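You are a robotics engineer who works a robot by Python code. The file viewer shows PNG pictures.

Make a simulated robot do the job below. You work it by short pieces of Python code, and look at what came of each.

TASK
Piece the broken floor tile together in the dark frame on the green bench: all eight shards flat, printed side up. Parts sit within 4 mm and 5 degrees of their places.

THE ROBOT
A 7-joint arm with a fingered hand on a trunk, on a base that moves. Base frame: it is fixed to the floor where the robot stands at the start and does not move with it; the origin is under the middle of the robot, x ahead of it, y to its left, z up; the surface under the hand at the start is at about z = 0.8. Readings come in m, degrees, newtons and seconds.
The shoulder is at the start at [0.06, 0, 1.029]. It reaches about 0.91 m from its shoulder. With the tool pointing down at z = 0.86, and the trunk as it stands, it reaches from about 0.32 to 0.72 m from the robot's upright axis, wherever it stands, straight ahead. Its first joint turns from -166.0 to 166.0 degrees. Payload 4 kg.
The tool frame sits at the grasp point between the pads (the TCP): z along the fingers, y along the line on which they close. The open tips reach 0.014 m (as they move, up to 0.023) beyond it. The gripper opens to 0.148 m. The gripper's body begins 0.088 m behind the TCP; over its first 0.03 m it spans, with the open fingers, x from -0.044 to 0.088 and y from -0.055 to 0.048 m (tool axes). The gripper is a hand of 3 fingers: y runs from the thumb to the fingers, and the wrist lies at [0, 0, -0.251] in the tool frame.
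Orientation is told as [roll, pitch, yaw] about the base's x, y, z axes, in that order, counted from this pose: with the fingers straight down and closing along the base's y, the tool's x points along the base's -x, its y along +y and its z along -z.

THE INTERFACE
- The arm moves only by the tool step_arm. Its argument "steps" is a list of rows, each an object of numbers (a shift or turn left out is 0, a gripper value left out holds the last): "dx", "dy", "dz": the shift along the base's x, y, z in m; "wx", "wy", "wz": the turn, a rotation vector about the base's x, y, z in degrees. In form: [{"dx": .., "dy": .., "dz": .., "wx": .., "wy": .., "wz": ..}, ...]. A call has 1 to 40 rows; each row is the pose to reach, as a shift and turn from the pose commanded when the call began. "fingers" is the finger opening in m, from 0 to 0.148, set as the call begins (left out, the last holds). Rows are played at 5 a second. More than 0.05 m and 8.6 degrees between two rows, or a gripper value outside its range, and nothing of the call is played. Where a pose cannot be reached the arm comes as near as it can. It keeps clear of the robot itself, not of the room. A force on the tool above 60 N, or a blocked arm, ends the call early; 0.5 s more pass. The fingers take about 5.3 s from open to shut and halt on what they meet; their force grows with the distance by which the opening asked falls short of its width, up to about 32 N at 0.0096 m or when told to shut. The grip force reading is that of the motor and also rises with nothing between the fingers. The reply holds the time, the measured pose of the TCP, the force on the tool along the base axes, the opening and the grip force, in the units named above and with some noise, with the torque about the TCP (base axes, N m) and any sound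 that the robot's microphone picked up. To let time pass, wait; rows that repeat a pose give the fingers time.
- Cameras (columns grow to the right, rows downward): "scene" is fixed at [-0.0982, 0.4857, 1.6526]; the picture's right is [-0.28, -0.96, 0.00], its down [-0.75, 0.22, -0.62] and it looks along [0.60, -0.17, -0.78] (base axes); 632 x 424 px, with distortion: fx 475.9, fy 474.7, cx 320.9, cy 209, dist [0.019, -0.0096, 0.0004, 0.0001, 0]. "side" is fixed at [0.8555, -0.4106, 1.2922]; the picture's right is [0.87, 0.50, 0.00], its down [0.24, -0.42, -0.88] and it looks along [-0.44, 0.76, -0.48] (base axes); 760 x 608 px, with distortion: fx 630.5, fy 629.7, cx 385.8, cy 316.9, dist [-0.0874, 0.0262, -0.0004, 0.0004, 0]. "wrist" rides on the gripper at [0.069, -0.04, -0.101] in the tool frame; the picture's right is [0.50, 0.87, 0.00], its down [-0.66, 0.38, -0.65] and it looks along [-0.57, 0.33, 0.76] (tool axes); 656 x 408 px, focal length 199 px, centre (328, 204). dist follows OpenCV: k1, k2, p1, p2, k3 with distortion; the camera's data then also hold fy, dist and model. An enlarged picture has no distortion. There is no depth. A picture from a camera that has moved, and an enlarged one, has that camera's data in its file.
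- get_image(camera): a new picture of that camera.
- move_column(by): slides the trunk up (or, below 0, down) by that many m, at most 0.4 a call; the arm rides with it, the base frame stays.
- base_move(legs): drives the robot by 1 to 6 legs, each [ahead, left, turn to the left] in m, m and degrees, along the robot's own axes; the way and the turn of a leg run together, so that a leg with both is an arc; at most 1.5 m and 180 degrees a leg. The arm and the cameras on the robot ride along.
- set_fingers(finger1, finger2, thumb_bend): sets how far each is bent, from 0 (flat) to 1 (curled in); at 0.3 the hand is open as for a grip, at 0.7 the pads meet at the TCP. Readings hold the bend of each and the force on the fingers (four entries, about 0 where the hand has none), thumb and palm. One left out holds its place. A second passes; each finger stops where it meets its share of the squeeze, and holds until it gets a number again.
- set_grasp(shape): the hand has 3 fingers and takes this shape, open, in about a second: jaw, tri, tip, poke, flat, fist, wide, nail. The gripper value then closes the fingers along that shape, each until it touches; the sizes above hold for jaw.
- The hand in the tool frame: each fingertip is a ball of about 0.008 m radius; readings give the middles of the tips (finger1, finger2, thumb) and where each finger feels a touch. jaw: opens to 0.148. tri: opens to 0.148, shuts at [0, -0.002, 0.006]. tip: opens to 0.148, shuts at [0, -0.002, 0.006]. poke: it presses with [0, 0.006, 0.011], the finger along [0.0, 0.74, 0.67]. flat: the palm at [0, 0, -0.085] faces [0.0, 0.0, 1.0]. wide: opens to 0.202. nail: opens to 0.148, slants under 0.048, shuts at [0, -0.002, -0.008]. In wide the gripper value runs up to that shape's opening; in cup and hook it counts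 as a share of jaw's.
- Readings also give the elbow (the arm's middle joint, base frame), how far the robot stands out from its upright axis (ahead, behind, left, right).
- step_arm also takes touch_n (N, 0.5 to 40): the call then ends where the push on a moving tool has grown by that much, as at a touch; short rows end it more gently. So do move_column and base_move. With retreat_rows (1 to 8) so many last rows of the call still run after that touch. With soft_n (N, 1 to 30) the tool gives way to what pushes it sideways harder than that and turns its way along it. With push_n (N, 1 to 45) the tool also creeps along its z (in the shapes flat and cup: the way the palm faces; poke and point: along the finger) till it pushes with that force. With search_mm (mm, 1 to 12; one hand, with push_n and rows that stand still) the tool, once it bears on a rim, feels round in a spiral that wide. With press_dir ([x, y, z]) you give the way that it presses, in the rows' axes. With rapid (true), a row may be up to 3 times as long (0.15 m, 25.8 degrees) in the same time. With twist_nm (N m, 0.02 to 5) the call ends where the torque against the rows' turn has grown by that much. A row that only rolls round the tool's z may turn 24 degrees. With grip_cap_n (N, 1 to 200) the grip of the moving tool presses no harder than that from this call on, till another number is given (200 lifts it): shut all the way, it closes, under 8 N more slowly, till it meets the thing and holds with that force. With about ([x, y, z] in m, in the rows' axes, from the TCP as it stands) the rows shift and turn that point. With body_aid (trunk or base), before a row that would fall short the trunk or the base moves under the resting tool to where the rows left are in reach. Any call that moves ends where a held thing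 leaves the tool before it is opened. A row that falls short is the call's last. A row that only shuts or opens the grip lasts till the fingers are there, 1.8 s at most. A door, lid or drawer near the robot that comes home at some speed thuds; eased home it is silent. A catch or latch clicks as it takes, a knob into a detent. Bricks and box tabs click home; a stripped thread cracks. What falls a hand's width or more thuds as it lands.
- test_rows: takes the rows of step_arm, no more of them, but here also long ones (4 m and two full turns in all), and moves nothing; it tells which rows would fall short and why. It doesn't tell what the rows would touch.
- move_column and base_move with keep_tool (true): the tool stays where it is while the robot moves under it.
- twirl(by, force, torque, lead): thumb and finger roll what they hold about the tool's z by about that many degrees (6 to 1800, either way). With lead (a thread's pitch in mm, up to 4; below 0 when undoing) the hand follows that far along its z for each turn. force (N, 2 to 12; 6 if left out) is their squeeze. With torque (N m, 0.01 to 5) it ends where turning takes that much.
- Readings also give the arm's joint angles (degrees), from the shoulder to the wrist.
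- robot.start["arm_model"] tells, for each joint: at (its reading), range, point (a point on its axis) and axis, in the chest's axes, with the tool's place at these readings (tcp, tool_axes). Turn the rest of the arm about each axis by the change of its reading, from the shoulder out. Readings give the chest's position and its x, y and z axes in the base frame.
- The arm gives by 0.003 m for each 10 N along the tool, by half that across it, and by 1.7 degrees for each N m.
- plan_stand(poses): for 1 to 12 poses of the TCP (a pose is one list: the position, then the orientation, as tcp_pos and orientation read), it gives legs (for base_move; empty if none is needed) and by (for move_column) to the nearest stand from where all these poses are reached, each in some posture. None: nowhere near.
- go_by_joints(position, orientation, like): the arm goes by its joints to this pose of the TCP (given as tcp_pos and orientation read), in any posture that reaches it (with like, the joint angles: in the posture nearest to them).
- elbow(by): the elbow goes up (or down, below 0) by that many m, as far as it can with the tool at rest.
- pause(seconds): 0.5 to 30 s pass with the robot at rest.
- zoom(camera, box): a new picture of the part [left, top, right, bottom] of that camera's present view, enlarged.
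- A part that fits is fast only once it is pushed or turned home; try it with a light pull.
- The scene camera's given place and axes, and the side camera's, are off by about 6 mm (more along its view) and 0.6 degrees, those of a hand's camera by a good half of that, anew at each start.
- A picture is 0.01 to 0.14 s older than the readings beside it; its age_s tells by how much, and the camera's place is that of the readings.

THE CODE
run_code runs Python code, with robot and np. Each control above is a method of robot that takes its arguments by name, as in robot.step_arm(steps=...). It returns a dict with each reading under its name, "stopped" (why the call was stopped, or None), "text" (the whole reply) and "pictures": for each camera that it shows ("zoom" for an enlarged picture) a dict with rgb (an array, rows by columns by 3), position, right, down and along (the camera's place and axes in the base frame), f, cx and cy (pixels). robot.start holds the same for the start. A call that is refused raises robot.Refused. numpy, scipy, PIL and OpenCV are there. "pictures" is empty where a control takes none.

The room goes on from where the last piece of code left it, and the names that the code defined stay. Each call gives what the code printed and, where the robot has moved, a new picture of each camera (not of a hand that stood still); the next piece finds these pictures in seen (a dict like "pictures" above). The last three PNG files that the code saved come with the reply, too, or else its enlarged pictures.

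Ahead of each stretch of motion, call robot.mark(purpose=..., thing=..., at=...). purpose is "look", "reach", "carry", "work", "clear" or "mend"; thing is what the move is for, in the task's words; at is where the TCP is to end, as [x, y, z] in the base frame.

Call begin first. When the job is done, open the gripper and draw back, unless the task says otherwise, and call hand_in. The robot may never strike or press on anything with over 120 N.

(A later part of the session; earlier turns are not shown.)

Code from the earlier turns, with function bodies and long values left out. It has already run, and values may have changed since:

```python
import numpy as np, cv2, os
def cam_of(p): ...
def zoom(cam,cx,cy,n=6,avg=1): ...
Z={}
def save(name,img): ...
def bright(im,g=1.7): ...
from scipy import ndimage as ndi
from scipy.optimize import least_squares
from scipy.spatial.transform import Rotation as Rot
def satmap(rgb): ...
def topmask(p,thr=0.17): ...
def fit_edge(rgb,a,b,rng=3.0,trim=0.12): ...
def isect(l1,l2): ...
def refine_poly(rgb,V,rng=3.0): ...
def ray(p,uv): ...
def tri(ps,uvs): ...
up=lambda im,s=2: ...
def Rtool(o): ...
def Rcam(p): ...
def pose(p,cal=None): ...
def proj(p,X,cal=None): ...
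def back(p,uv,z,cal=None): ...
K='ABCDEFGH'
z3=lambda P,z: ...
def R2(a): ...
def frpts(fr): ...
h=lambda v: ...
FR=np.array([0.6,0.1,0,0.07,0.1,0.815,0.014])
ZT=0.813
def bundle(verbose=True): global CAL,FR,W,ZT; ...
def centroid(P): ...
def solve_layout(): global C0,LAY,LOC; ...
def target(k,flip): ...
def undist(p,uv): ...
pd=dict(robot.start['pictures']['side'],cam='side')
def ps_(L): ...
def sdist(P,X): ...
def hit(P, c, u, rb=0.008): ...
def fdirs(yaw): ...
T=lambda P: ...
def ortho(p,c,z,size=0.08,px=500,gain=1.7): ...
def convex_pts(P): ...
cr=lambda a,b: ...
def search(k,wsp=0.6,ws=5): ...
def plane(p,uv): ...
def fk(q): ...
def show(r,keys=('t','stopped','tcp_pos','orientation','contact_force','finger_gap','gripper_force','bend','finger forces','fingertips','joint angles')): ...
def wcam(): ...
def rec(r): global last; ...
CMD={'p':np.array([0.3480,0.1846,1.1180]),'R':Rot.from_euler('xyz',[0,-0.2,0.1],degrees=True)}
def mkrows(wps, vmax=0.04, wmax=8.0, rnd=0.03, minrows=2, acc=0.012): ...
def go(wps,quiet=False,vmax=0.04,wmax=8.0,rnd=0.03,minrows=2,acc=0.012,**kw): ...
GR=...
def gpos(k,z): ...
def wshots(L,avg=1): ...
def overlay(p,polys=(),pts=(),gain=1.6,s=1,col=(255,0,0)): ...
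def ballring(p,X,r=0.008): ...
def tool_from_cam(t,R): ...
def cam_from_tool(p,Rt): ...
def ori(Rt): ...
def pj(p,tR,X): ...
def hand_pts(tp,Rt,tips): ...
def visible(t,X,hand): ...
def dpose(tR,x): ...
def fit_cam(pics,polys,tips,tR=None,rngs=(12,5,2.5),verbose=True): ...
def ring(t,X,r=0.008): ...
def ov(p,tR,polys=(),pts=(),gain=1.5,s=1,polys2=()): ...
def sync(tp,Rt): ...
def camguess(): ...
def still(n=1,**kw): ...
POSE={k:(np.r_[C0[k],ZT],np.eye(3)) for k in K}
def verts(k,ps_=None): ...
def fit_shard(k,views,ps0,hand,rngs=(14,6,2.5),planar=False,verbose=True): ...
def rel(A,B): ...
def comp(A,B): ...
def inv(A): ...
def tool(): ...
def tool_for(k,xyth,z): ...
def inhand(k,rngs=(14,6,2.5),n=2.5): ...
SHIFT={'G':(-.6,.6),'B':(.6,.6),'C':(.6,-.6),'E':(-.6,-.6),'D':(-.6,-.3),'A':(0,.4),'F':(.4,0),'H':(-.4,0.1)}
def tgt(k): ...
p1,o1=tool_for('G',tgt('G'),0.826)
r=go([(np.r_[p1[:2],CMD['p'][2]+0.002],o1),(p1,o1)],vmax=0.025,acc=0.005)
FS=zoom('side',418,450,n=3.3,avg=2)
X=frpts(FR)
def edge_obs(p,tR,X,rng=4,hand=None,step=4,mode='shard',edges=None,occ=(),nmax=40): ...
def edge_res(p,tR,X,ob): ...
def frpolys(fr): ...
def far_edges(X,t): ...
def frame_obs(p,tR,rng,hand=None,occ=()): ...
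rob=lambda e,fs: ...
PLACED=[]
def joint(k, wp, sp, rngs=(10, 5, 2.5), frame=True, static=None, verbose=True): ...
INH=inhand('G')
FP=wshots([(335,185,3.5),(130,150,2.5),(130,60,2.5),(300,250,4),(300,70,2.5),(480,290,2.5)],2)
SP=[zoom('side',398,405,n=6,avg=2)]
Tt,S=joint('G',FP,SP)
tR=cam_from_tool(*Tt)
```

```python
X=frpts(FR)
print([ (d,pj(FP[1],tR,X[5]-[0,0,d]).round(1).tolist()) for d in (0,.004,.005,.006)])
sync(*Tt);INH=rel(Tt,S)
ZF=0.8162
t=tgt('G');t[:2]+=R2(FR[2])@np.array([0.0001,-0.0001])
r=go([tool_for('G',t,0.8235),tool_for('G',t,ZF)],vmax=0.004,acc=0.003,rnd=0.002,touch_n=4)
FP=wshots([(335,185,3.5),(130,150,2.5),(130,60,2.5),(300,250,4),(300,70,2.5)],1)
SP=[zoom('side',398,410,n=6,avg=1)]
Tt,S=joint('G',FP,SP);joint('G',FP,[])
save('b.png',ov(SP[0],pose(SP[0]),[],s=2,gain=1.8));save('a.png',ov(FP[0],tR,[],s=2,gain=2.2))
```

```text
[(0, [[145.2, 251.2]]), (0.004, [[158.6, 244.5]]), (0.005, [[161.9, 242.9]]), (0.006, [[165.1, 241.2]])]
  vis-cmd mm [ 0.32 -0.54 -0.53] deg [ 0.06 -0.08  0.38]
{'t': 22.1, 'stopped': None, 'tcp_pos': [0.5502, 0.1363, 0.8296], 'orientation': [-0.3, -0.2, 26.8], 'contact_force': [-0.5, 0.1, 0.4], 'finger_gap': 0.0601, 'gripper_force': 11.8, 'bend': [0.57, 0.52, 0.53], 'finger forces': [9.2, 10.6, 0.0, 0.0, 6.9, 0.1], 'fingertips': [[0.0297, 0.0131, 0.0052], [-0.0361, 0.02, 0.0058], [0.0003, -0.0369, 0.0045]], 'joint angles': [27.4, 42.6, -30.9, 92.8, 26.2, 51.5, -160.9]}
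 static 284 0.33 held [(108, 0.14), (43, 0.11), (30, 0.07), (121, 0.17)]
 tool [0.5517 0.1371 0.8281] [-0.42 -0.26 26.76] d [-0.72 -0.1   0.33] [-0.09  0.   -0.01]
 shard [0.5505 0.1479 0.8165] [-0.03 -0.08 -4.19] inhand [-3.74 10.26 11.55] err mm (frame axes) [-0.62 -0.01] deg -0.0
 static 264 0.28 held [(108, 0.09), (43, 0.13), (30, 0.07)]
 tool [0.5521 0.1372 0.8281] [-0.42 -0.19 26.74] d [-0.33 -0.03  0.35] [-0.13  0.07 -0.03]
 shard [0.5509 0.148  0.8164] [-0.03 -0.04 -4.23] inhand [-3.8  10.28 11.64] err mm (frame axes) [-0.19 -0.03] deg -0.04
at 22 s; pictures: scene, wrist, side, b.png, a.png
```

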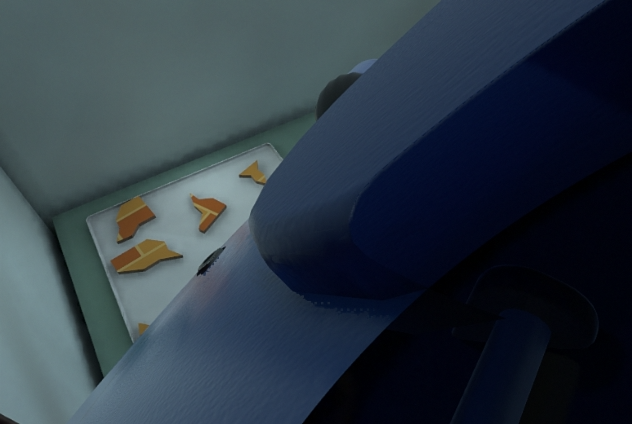

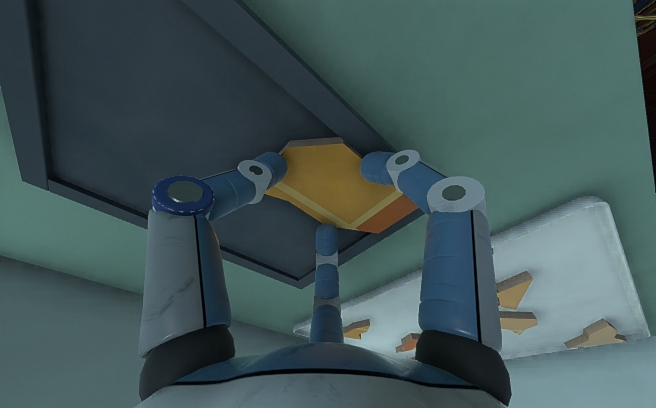

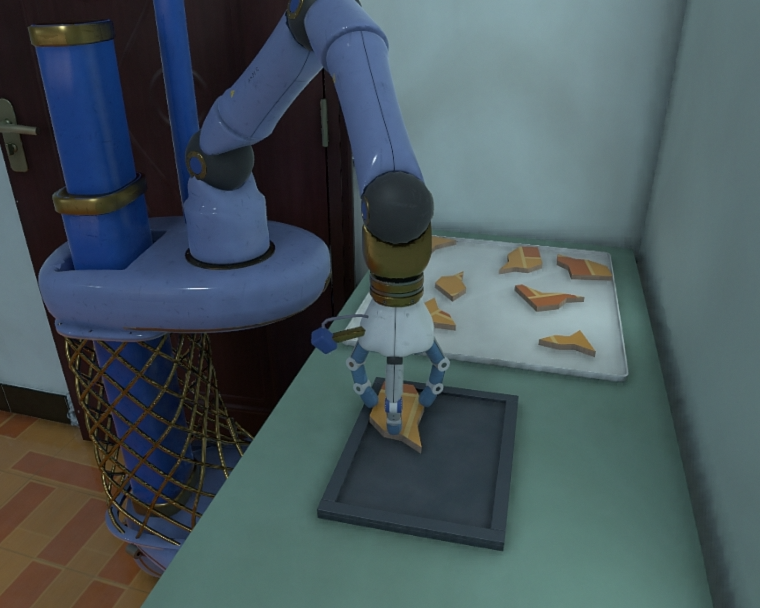

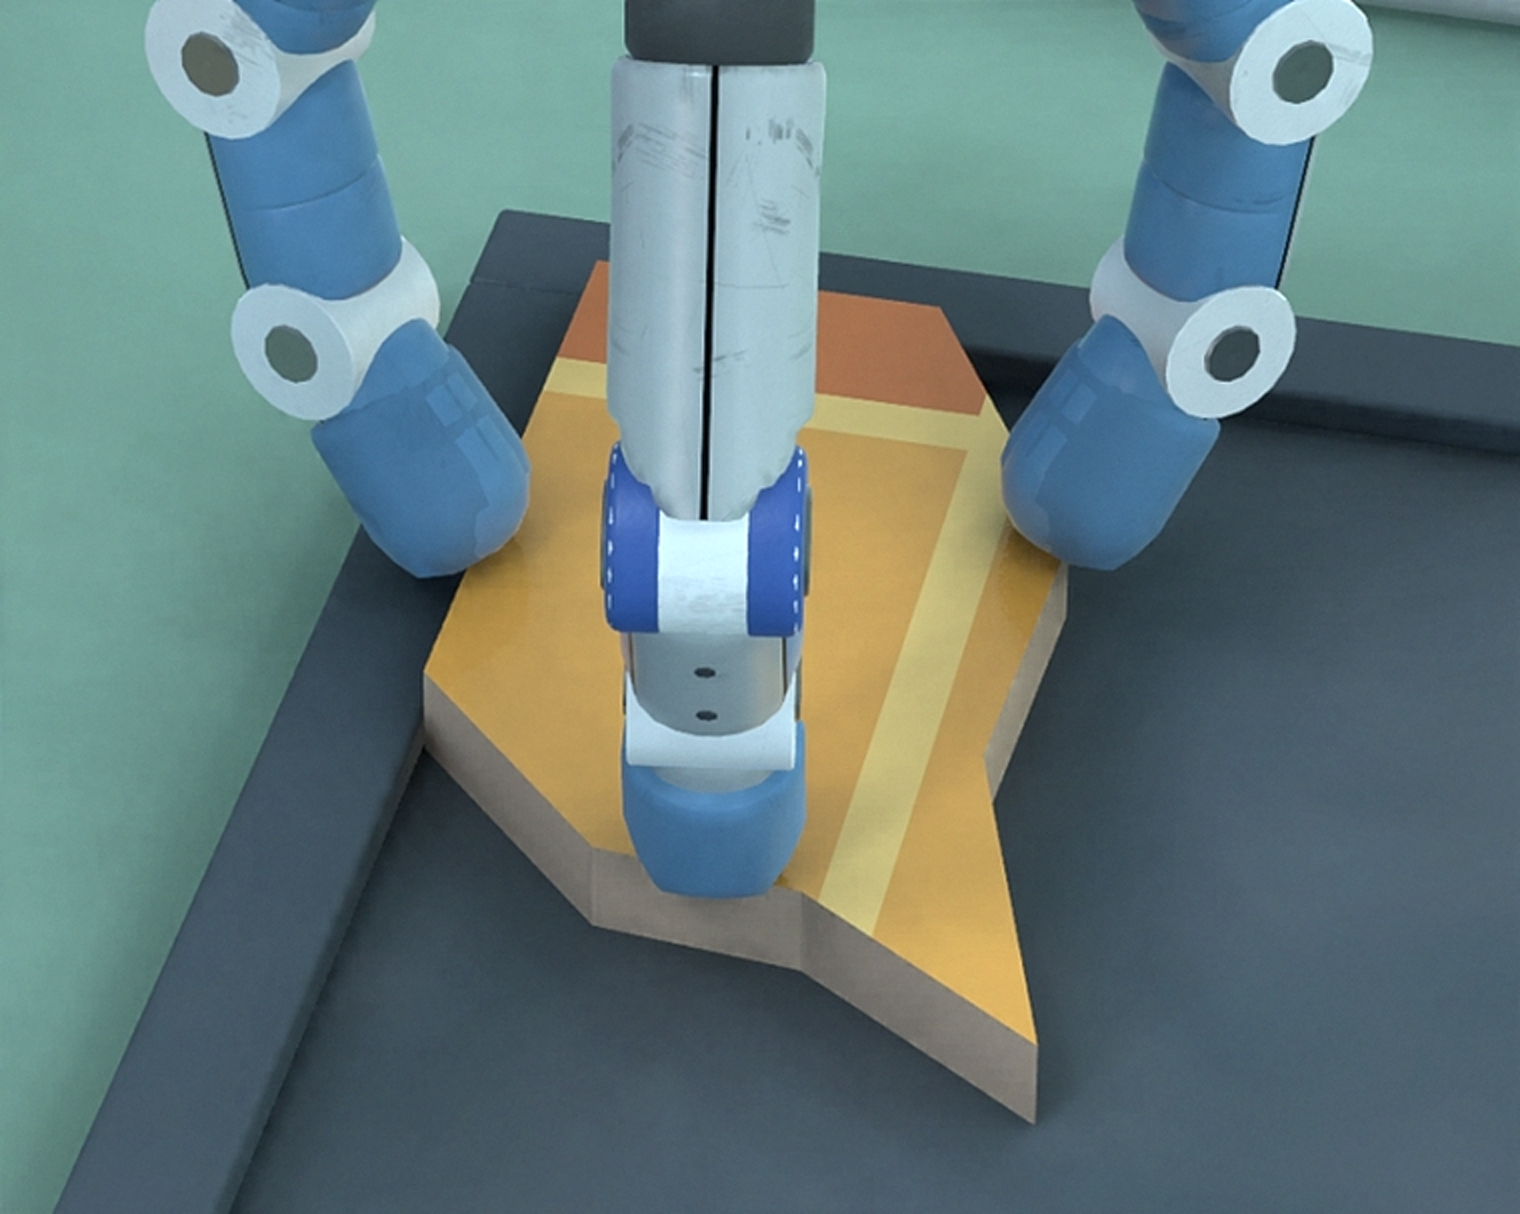

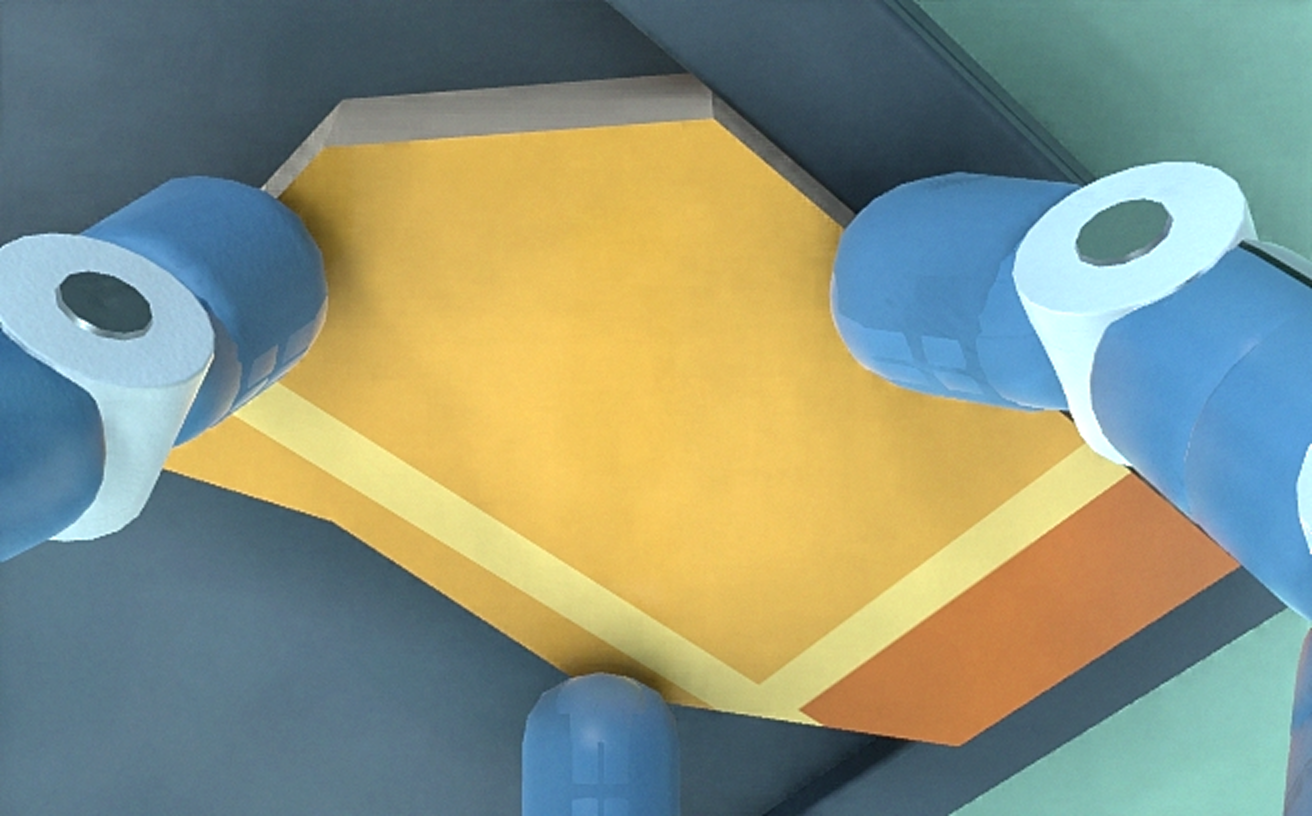

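```python
sync(*Tt);POSE['G']=S
def radii(k): return np.array([hit(LOC[k],np.array([GR[k][1]]),u)[0][0] for u in fdirs(GR[k][0])])
ONTRAY=list('ABCDEFH')
def clearance(k,op):
    B=gpos(k,0)[:2]+fdirs(GR[k][0])*(op/2+.008)
    return {q:(sdist(verts(q)[:,:2],B)[0]*1000).round(1).tolist() for q in ONTRAY if sdist(verts(q)[:,:2],B)[0].min()<0.03}
OPEN={k:round(2*(radii(k).max()+0.004-0.008),3) for k in K}
for k in ONTRAY: print(k,OPEN[k],clearance(k,OPEN[k]))
HG=0.0100
def release(k):
    robot.mark(purpose='clear',thing='shard '+k,at=CMD['p'].tolist())
    rr=max(np.hypot(t[0],t[1]) for t in last['fingertips'])
    return still(1,fingers=round(2*(rr+0.004-0.008),4))
def reach(k,zc=0.868):
    g_=gpos(k,ZT+HG);o=[0,0,GR[k][0]]
    robot.mark(purpose='reach',thing='shard '+k,at=g_.tolist())
    return go([(np.r_[CMD['p'][:2],zc],CMD['o']),(np.r_[g_[:2],zc],o),(g_,o)],fingers=OPEN[k],rnd=0.02,acc=0.008)
def side_px(X):
    Y=(X-pd['position'])@Rcam(pd);u=Y[:2]/Y[2];r2=u@u;u=u*(1-0.0874*r2+0.0262*r2*r2);return u*[630.5,629.7]+[385.8,316.9]
def sidezoom(X,n=6,avg=1): return zoom('side',*side_px(np.array(X)),n=n,avg=avg)
def err(k):
    S=POSE[k];e=Rot.from_matrix(S[1]).as_euler('xyz',degrees=True);t=target(k,0)
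    return (R2(-FR[2])@(S[0][:2]-t[:2])*1000).round(2).tolist(),round((e[2]-np.degrees(t[2])+180)%360-180,2)
r=release('G')
FP=wshots([(335,185,3.5),(130,150,2.5),(130,60,2.5),(300,250,4),(300,70,2.5)],1)
Tt,S=joint('G',FP,[sidezoom(S[0])]);sync(*Tt);POSE['G']=S;PLACED=['G'];print(err('G'))
r=reach('B')
pics=wshots([(328,200,2.5),(150,100,2.2),(500,100,2.2)]);SP=[sidezoom(POSE['B'][0])]
Tt,_=joint(None,pics,[],frame=False,static=ONTRAY);print(gpos('B',ZT+HG))
g_=sidezoom(POSE['G'][0],avg=2)
save('a.png',ov(pics[0],cam_from_tool(*Tt),[verts(q) for q in ONTRAY]));save('b.png',np.hstack([ov(SP[0],pose(SP[0])),ov(g_,pose(g_),[verts('G')])]))
```

```text
vis-cmd mm [-0.72 -0.1   0.33] deg [-0.08  0.04 -0.01]
A 0.056 {'A': [12.3, 12.2, 12.6]}
B 0.087 {'B': [13.1, 14.6, 11.8], 'C': [104.7, 16.1, 96.6]}
C 0.095 {'B': [18.9, 115.0, 84.9], 'C': [12.2, 13.1, 12.2]}
D 0.066 {'D': [12.0, 17.6, 11.7], 'F': [99.6, 89.1, 28.6]}
E 0.066 {'E': [15.6, 16.9, 11.9]}
F 0.057 {'F': [21.1, 12.8, 11.9]}
H 0.042 {'H': [16.0, 13.4, 12.2]}
{'t': 23.2, 'stopped': None, 'tcp_pos': [0.5505, 0.1362, 0.8294], 'orientation': [-0.3, -0.2, 26.8], 'contact_force': [-0.8, 0.2, -0.4], 'finger_gap': 0.0752, 'gripper_force': 0.1, 'bend': [0.49, 0.5, 0.5], 'finger forces': [0.0, 0.0, 0.0, 0.0, 0.0, 0.1], 'fingertips': [[0.0401, 0.0233, 0.0061], [-0.0389, 0.023, 0.0057], [0.0004, -0.046, 0.0059]], 'joint angles': [27.4, 42.7, -30.8, 92.7, 26.2, 51.5, -160.9]}
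 static 287 0.34 held [(170, 0.13), (3, 0.11), (48, 0.12), (37, 0.09), (143, 0.2)]
 tool [0.5521 0.1369 0.828 ] [-0.38 -0.22 26.81] d [ 0.37 -0.24 -0.08] [0.02 0.05 0.06]
 shard [0.5506 0.1476 0.8167] [-0.09  0.03 -4.11] inhand [-3.44 10.28 11.29] err mm (frame axes) [-0.66 -0.37] deg 0.08
  vis-cmd mm [ 0.37 -0.24 -0.08] deg [0.04 0.04 0.06]
([-1.26, 0.23], np.float64(0.08))
{'t': 27.9, 'stopped': None, 'tcp_pos': [0.5263, 0.6898, 0.8264], 'orientation': [0.1, 0.2, 8.1], 'contact_force': [-0.5, 0.4, 0.2], 'finger_gap': 0.0865, 'gripper_force': 0.0, 'bend': [0.47, 0.47, 0.47], 'finger forces': [0.0, 0.0, 0.0, 0.1, 0.0, 0.0], 'fingertips': [[0.0452, 0.0258, 0.0058], [-0.0443, 0.0248, 0.0057], [0.0002, -0.0508, 0.0058]], 'joint angles': [-32.8, 50.0, -31.0, 80.1, 28.1, 57.6, -78.4]}
 static 480 0.2 held []
 tool [0.5267 0.6911 0.8228] [0.21 0.16 7.99] d [-0.19  2.6   0.15] [ 0.18  0.19 -0.01]
[0.5268988  0.6884586  0.82262858]
at 28 s; pictures: scene, wrist, side, a.png, b.png
```

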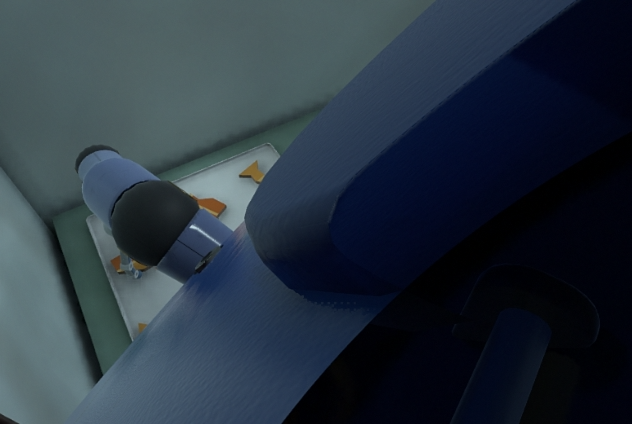

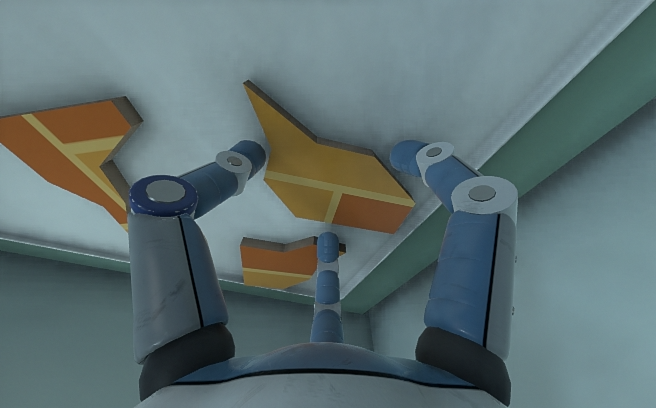

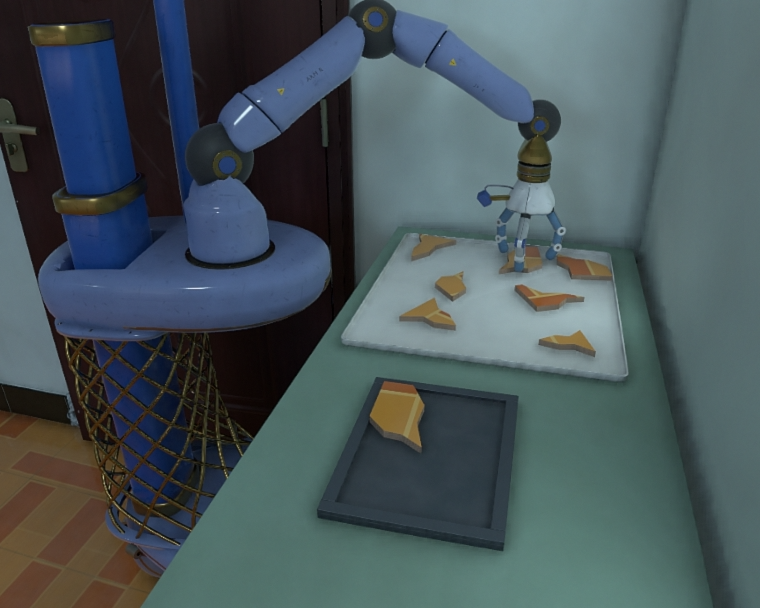

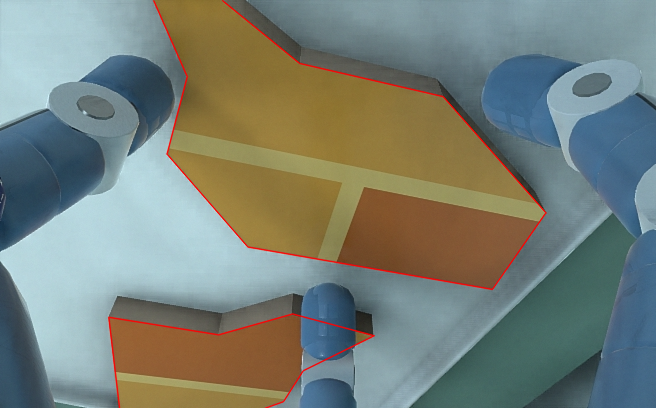

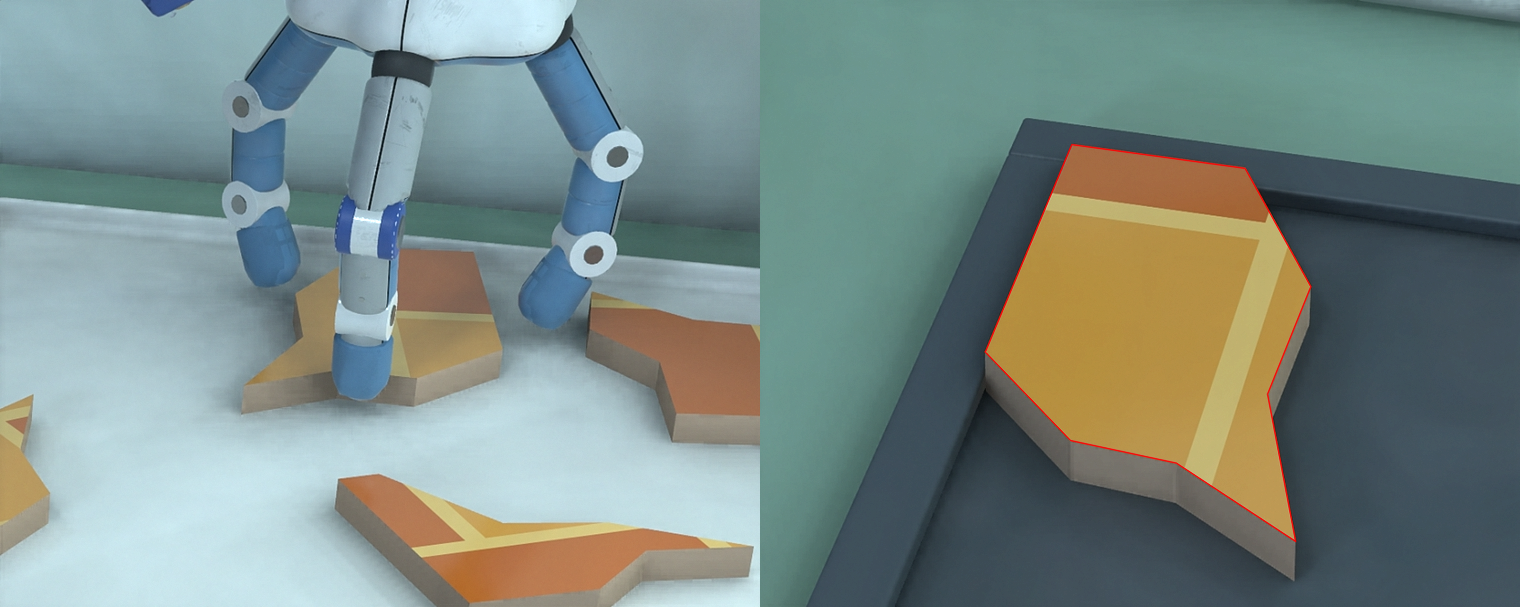

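```python
sync(*Tt);ZF=0.8166
_mk=mkrows
def mkrows(*a,**k):
    rows,e=_mk(*a,**k)
    for q in rows:
        for c_ in ('dx','dy','dz'): q[c_]/=1.0035
    return rows,e
def traypics(): return wshots([(328,195,2.8),(150,100,2.2),(500,100,2.2),(150,250,2.2),(500,250,2.2),(328,290,3)])
def grip(k,cap=12):
    global INH
    ONTRAY.remove(k);INH=rel(tool(),POSE[k])
    r=still(1,fingers=0.0,grip_cap_n=cap);print(r.get('touch'),r.get('mean force'))
    INH=inhand(k);return r
def lift(k,h=0.02):
    global INH
    robot.mark(purpose='carry',thing='shard '+k,at=tool_for(k,tgt(k),ZF)[0].tolist())
    r=go([(CMD['p']+[0,0,h],CMD['o'])],vmax=0.008,acc=0.004);print(r.get('touch'))
    INH=inhand(k,rngs=(20,12,6,2.5));return r
r=grip('B')
ff=r['finger forces']
if min(ff[0],ff[1],ff[4])>4:
    r=lift('B')
S=comp(tool(),INH);q=sidezoom(S[0]);save('a.png',ov(q,pose(q),[verts('B',S)]))
```

```text
vis-cmd mm [-0.19  2.6   0.15] deg [ 0.21  0.16 -0.01]
{'t': 29.8, 'stopped': None, 'tcp_pos': [0.5272, 0.6903, 0.8268], 'orientation': [0.3, 0.1, 8.1], 'contact_force': [-0.4, 0.9, 4.1], 'finger_gap': 0.0633, 'gripper_force': 9.1, 'bend': [0.54, 0.55, 0.52], 'finger forces': [7.4, 7.2, 0.1, 0.0, 3.4, 0.2], 'fingertips': [[0.034, 0.0185, 0.0057], [-0.0318, 0.0165, 0.0067], [0.0, -0.0393, 0.0048]], 'joint angles': [-32.9, 49.7, -31.0, 80.3, 28.2, 57.7, -78.5]}
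[[0.0312, 0.0212, 0.0142], [-0.0304, 0.0196, 0.014], [0.0038, -0.0415, 0.0128]] [-0.08, 0.39, 1.5]
  B n 132 q75 0.06 pos [0.5256 0.6999 0.8107] rpy [-0.26  0.12 -0.18]
  in hand [-0.15  8.86 12.13]
at 30 s; pictures: scene, wrist, side, a.png
```

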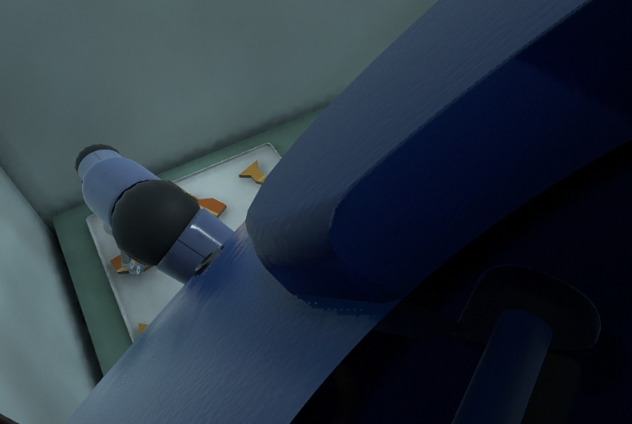

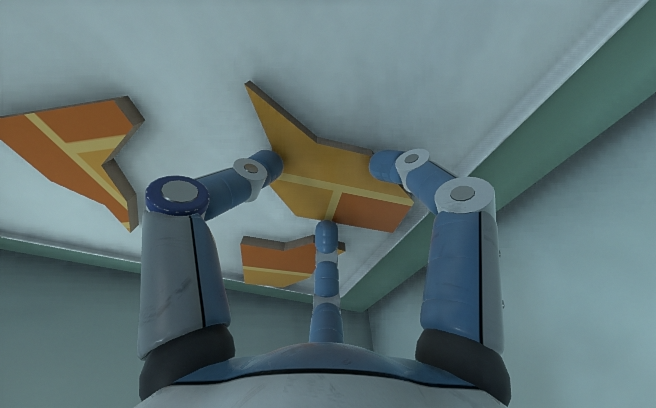

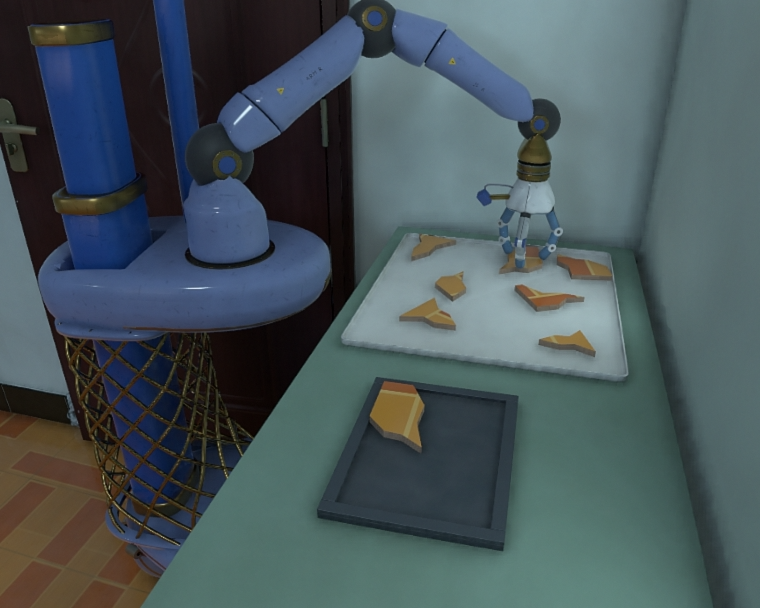

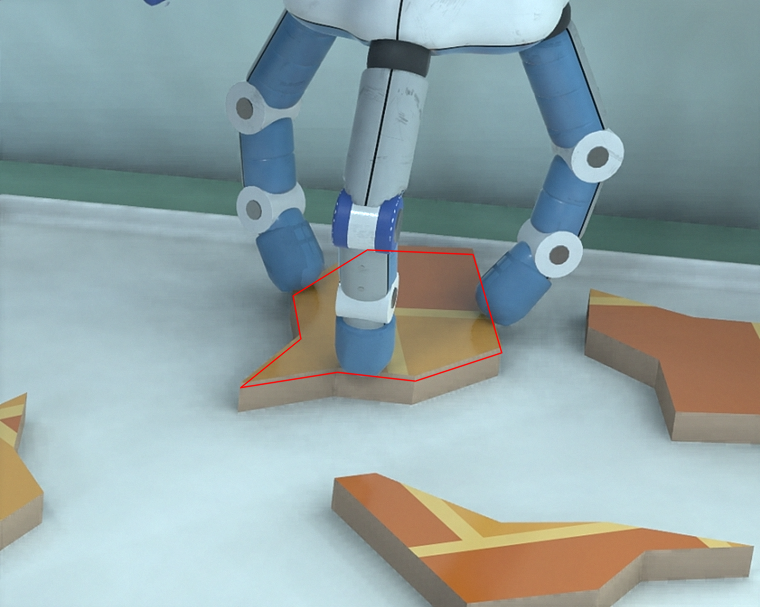

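```python
r=lift('B')
S=comp(tool(),INH);q=sidezoom(S[0]);save('a.png',ov(q,pose(q),[verts('B',S)]))
```

```text
{'t': 31.1, 'stopped': None, 'tcp_pos': [0.5273, 0.6891, 0.8451], 'orientation': [0.2, 0.1, 8.1], 'contact_force': [0.1, 0.3, -1.3], 'finger_gap': 0.0621, 'gripper_force': 11.6, 'bend': [0.54, 0.54, 0.52], 'finger forces': [10.0, 9.8, 0.0, 0.0, 7.9, 0.0], 'fingertips': [[0.0328, 0.0181, 0.0061], [-0.0329, 0.0159, 0.0056], [0.0, -0.0393, 0.0048]], 'joint angles': [-33.1, 48.2, -31.5, 79.6, 27.0, 59.7, -77.7]}
[[0.0316, 0.0203, 0.0152], [-0.0307, 0.0205, 0.0153], [0.0038, -0.043, 0.0143]]
  B n 130 q75 0.08 pos [0.5262 0.6994 0.8302] rpy [-0.44  0.26 -0.85]
  in hand [-0.71  8.32 12.58]
at 31 s; pictures: scene, wrist, side, a.png
```

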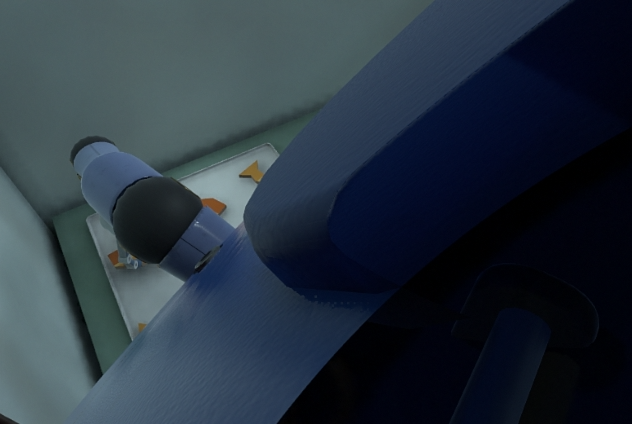

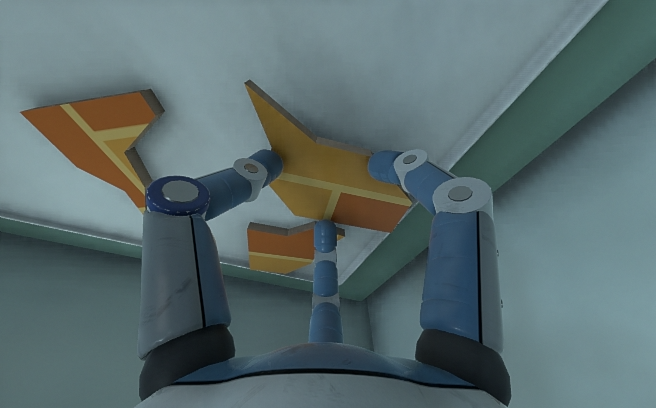

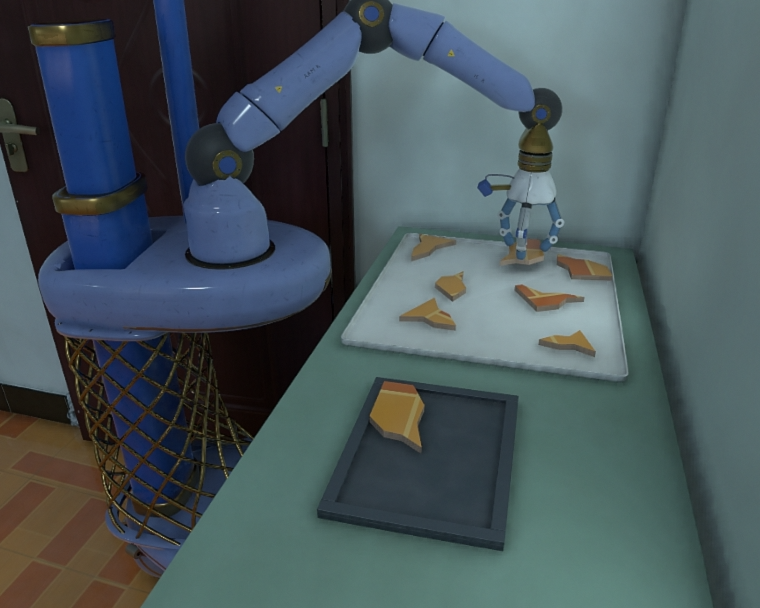

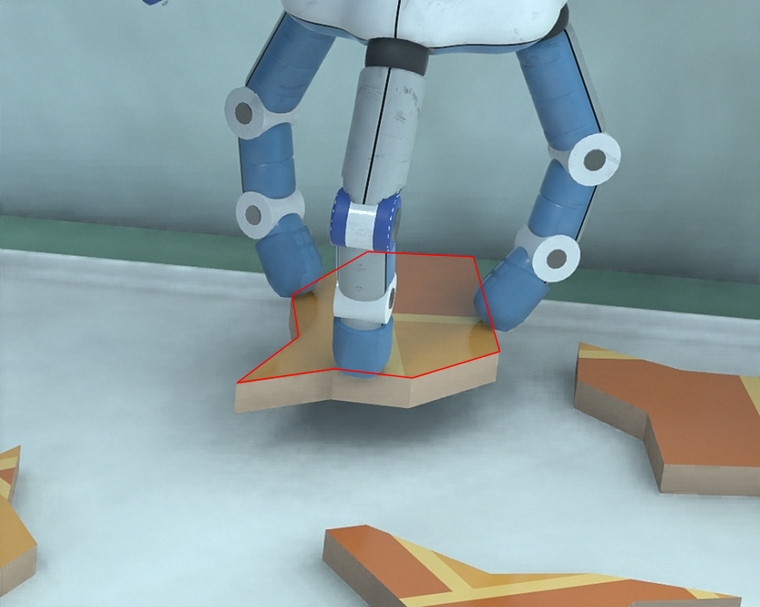

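```python
def framepics(avg=1): return wshots([(328,180,3.2),(140,170,2.4),(140,60,2.4),(328,265,3.2),(328,70,2.5),(516,170,2.4),(516,60,2.4)],avg)
def measure(k,both=True):
    global FP,SP
    FP=framepics();SP=[sidezoom(comp(tool(),INH)[0],n=5)]
    if both: joint(k,FP,[])
    Tt,S=joint(k,FP,SP);return Tt,S
def carry(k,zh=0.8305,zc=0.840):
    global INH
    p1,o1=tool_for(k,tgt(k),zh);zz=p1[2]-zh+zc
    r=go([(np.r_[CMD['p'][:2]+(p1[:2]-CMD['p'][:2])*.08,zz],CMD['o']+(o1-CMD['o'])*.08),(np.r_[p1[:2],zz],o1),(p1,o1)],vmax=0.03,acc=0.005,wmax=7.5);print(r.get('touch'))
    INH=inhand(k);return r
def pic(k,Tt,S):
    tR=cam_from_tool(*Tt);P=[*frpolys(FR)]+[verts(q) for q in PLACED]
    save('a.png',np.vstack([np.hstack([ov(FP[j],tR,[verts(k,S)],polys2=P,gain=1.8) for j in jj]) for jj in ((0,3),(1,5))]))
    save('b.png',ov(SP[0],pose(SP[0]),[verts(k,S)],gain=1.7))
def gaps(k,S):
    P=verts(k,S)[:,:2];ts=np.linspace(0,1,30)[:,None,None];D=(P*(1-ts)+np.roll(P,-1,0)*ts).reshape(-1,2);o={}
    def sd(Q,D): return min(-cv2.pointPolygonTest((Q*1000).astype(np.float32),(float(d[0]*1000),float(d[1]*1000)),True) for d in D)
    for q in PLACED:
        if q!=k:
            Q=verts(q)[:,:2];g_=min(sd(Q,D),sd(P,Q))
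            if g_<5: o[q]=round(g_,2)
    L=np.abs((P-FR[:2])@R2(FR[2])).max(0);o['rim']=((FR[3:5]-L)*1000).round(2).tolist();return o
r=carry('B',0.827)
Tt,S=measure('B');pic('B',Tt,S);print(gaps('B',S),gaps('G',POSE['G']))
```

```text
{'t': 36.5, 'stopped': None, 'tcp_pos': [0.6432, 0.1639, 0.8416], 'orientation': [0.4, -0.2, 0.9], 'contact_force': [-0.3, -0.4, -1.8], 'finger_gap': 0.0621, 'gripper_force': 11.4, 'bend': [0.54, 0.54, 0.52], 'finger forces': [10.2, 9.7, 0.1, 0.0, 7.8, 0.0], 'fingertips': [[0.0328, 0.0181, 0.0061], [-0.0329, 0.0159, 0.0056], [0.0, -0.0393, 0.0048]], 'joint angles': [24.6, 54.6, -34.5, 68.7, 31.0, 65.4, -127.2]}
[[0.0301, 0.0208, 0.0151], [-0.0317, 0.0195, 0.0153], [0.0041, -0.0424, 0.0135]]
  B n 137 q75 0.06 pos [0.6448 0.1721 0.8274] rpy [-0.15  0.08 -7.81]
  in hand [-0.55  8.14 12.17]
 static 421 0.28 held [(135, 0.06), (37, 0.04), (34, 0.06), (74, 0.06), (75, 0.06), (27, 0.06)]
 tool [0.6441 0.1634 0.8389] [ 0.51 -0.29  0.8 ] d [-0.33 -0.38 -0.58] [-0.09 -0.13 -0.39]
 shard [0.6446 0.1717 0.8268] [-0.18 -0.08 -8.19] inhand [-0.6   8.16 12.22] err mm (frame axes) [-0.51 -0.44] deg -0.54
 static 421 0.36 held [(135, 0.07), (37, 0.07), (34, 0.1), (74, 0.09), (75, 0.07), (27, 0.06), (129, 0.18)]
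 tool [0.6441 0.1634 0.839 ] [ 0.56 -0.35  0.81] d [-0.33 -0.41 -0.47] [-0.04 -0.19 -0.38]
 shard [0.6446 0.1717 0.8268] [-0.07 -0.15 -8.16] inhand [-0.63  8.17 12.27] err mm (frame axes) [-0.47 -0.46] deg -0.51
{'G': 2.49, 'rim': [0.68, 0.81]} {'rim': [-0.02, 0.68]}
at 37 s; pictures: scene, wrist, side, a.png, b.png
```

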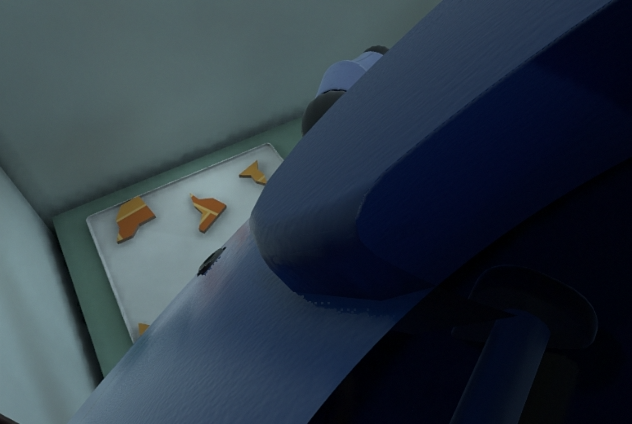

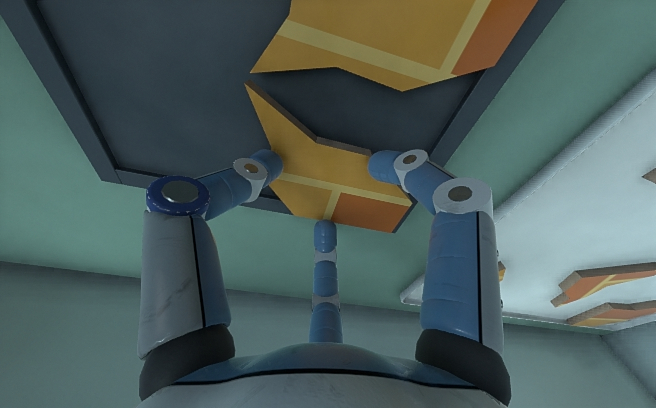

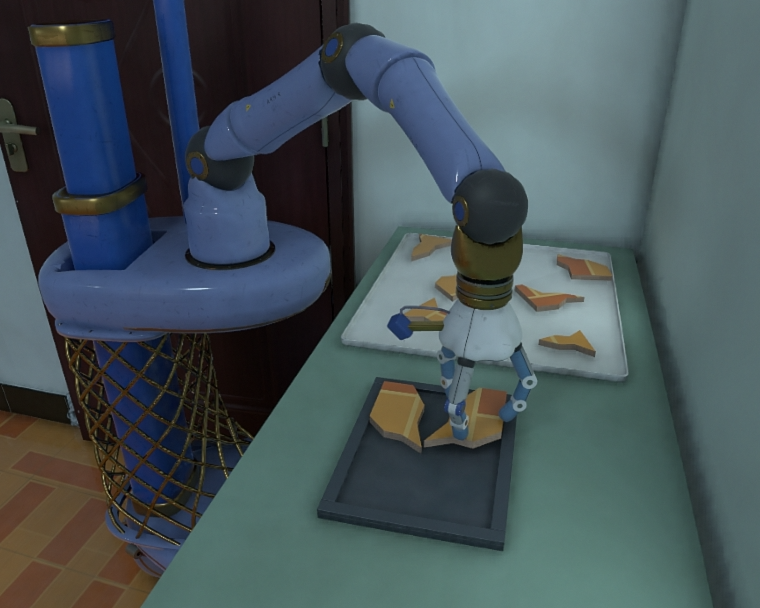

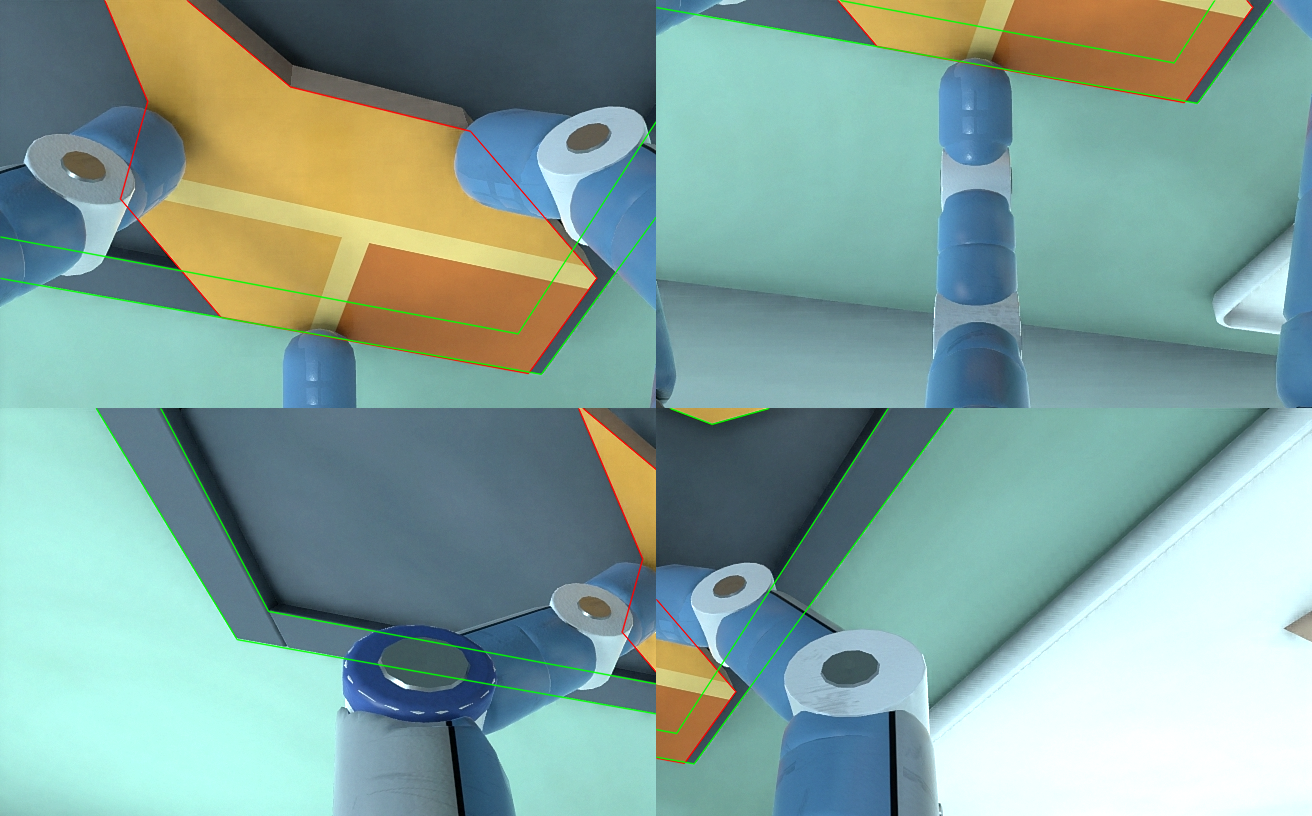

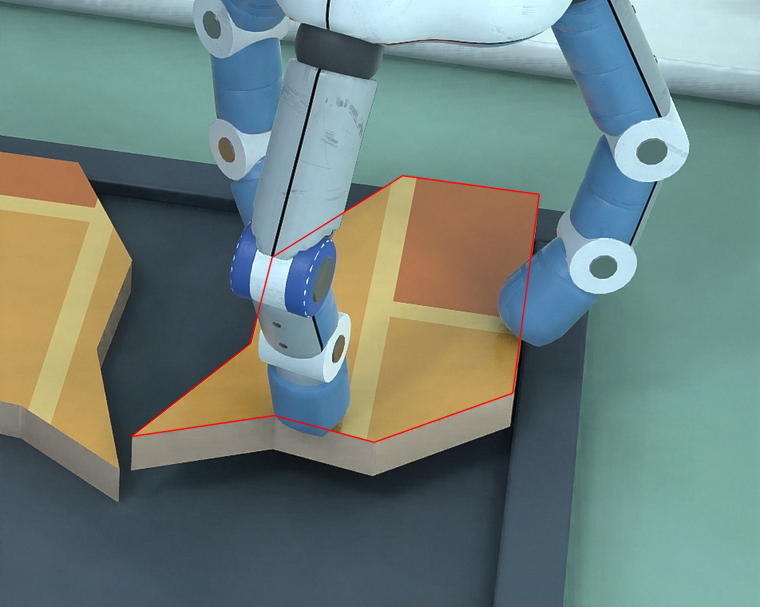

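```python
SHIFT['B']=(.2,.3)
def lower(k,Tt,S,z=None,tn=4):
    global INH
    sync(*Tt);INH=rel(Tt,S);t=tgt(k)
    return go([tool_for(k,t,S[0][2]-0.0015),tool_for(k,t,z or ZF)],vmax=0.004,acc=0.003,rnd=0.001,touch_n=tn)
r=lower('B',Tt,S)
Tt,S=measure('B');pic('B',Tt,S);print(gaps('B',S))
```

```text
vis-cmd mm [-0.33 -0.41 -0.47] deg [-0.04 -0.19 -0.38]
{'t': 37.7, 'stopped': None, 'tcp_pos': [0.6432, 0.1638, 0.8323], 'orientation': [0.8, -0.4, 1.3], 'contact_force': [0.1, -0.3, -0.4], 'finger_gap': 0.0621, 'gripper_force': 11.9, 'bend': [0.54, 0.54, 0.52], 'finger forces': [10.2, 9.4, 0.0, 0.0, 7.9, 0.0], 'fingertips': [[0.0328, 0.0181, 0.0061], [-0.0329, 0.0159, 0.0056], [0.0, -0.0393, 0.0048]], 'joint angles': [25.1, 55.3, -33.7, 69.1, 31.4, 64.3, -128.1]}
 static 512 0.36 held [(135, 0.08), (37, 0.06), (34, 0.06), (74, 0.07), (75, 0.05), (27, 0.08)]
 tool [0.6438 0.1637 0.8291] [ 0.95 -0.49  1.3 ] d [-0.36  0.12  0.33] [ 0.3  -0.26 -0.02]
 shard [0.6444 0.1721 0.817 ] [ 0.24 -0.18 -7.74] inhand [-0.66  8.18 12.24] err mm (frame axes) [-0.21  0.26] deg -0.09
 static 512 0.36 held [(135, 0.1), (37, 0.07), (34, 0.1), (74, 0.09), (75, 0.08), (27, 0.07), (126, 0.2)]
 tool [0.6438 0.1637 0.8291] [ 0.95 -0.49  1.31] d [-0.35  0.13  0.35] [ 0.3  -0.26 -0.01]
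 shard [0.6444 0.1721 0.817 ] [ 0.27 -0.16 -7.73] inhand [-0.68  8.18 12.26] err mm (frame axes) [-0.18  0.27] deg -0.08
{'G': 2.85, 'rim': [1.22, 0.37]}
at 38 s; pictures: scene, wrist, side, a.png, b.png
```

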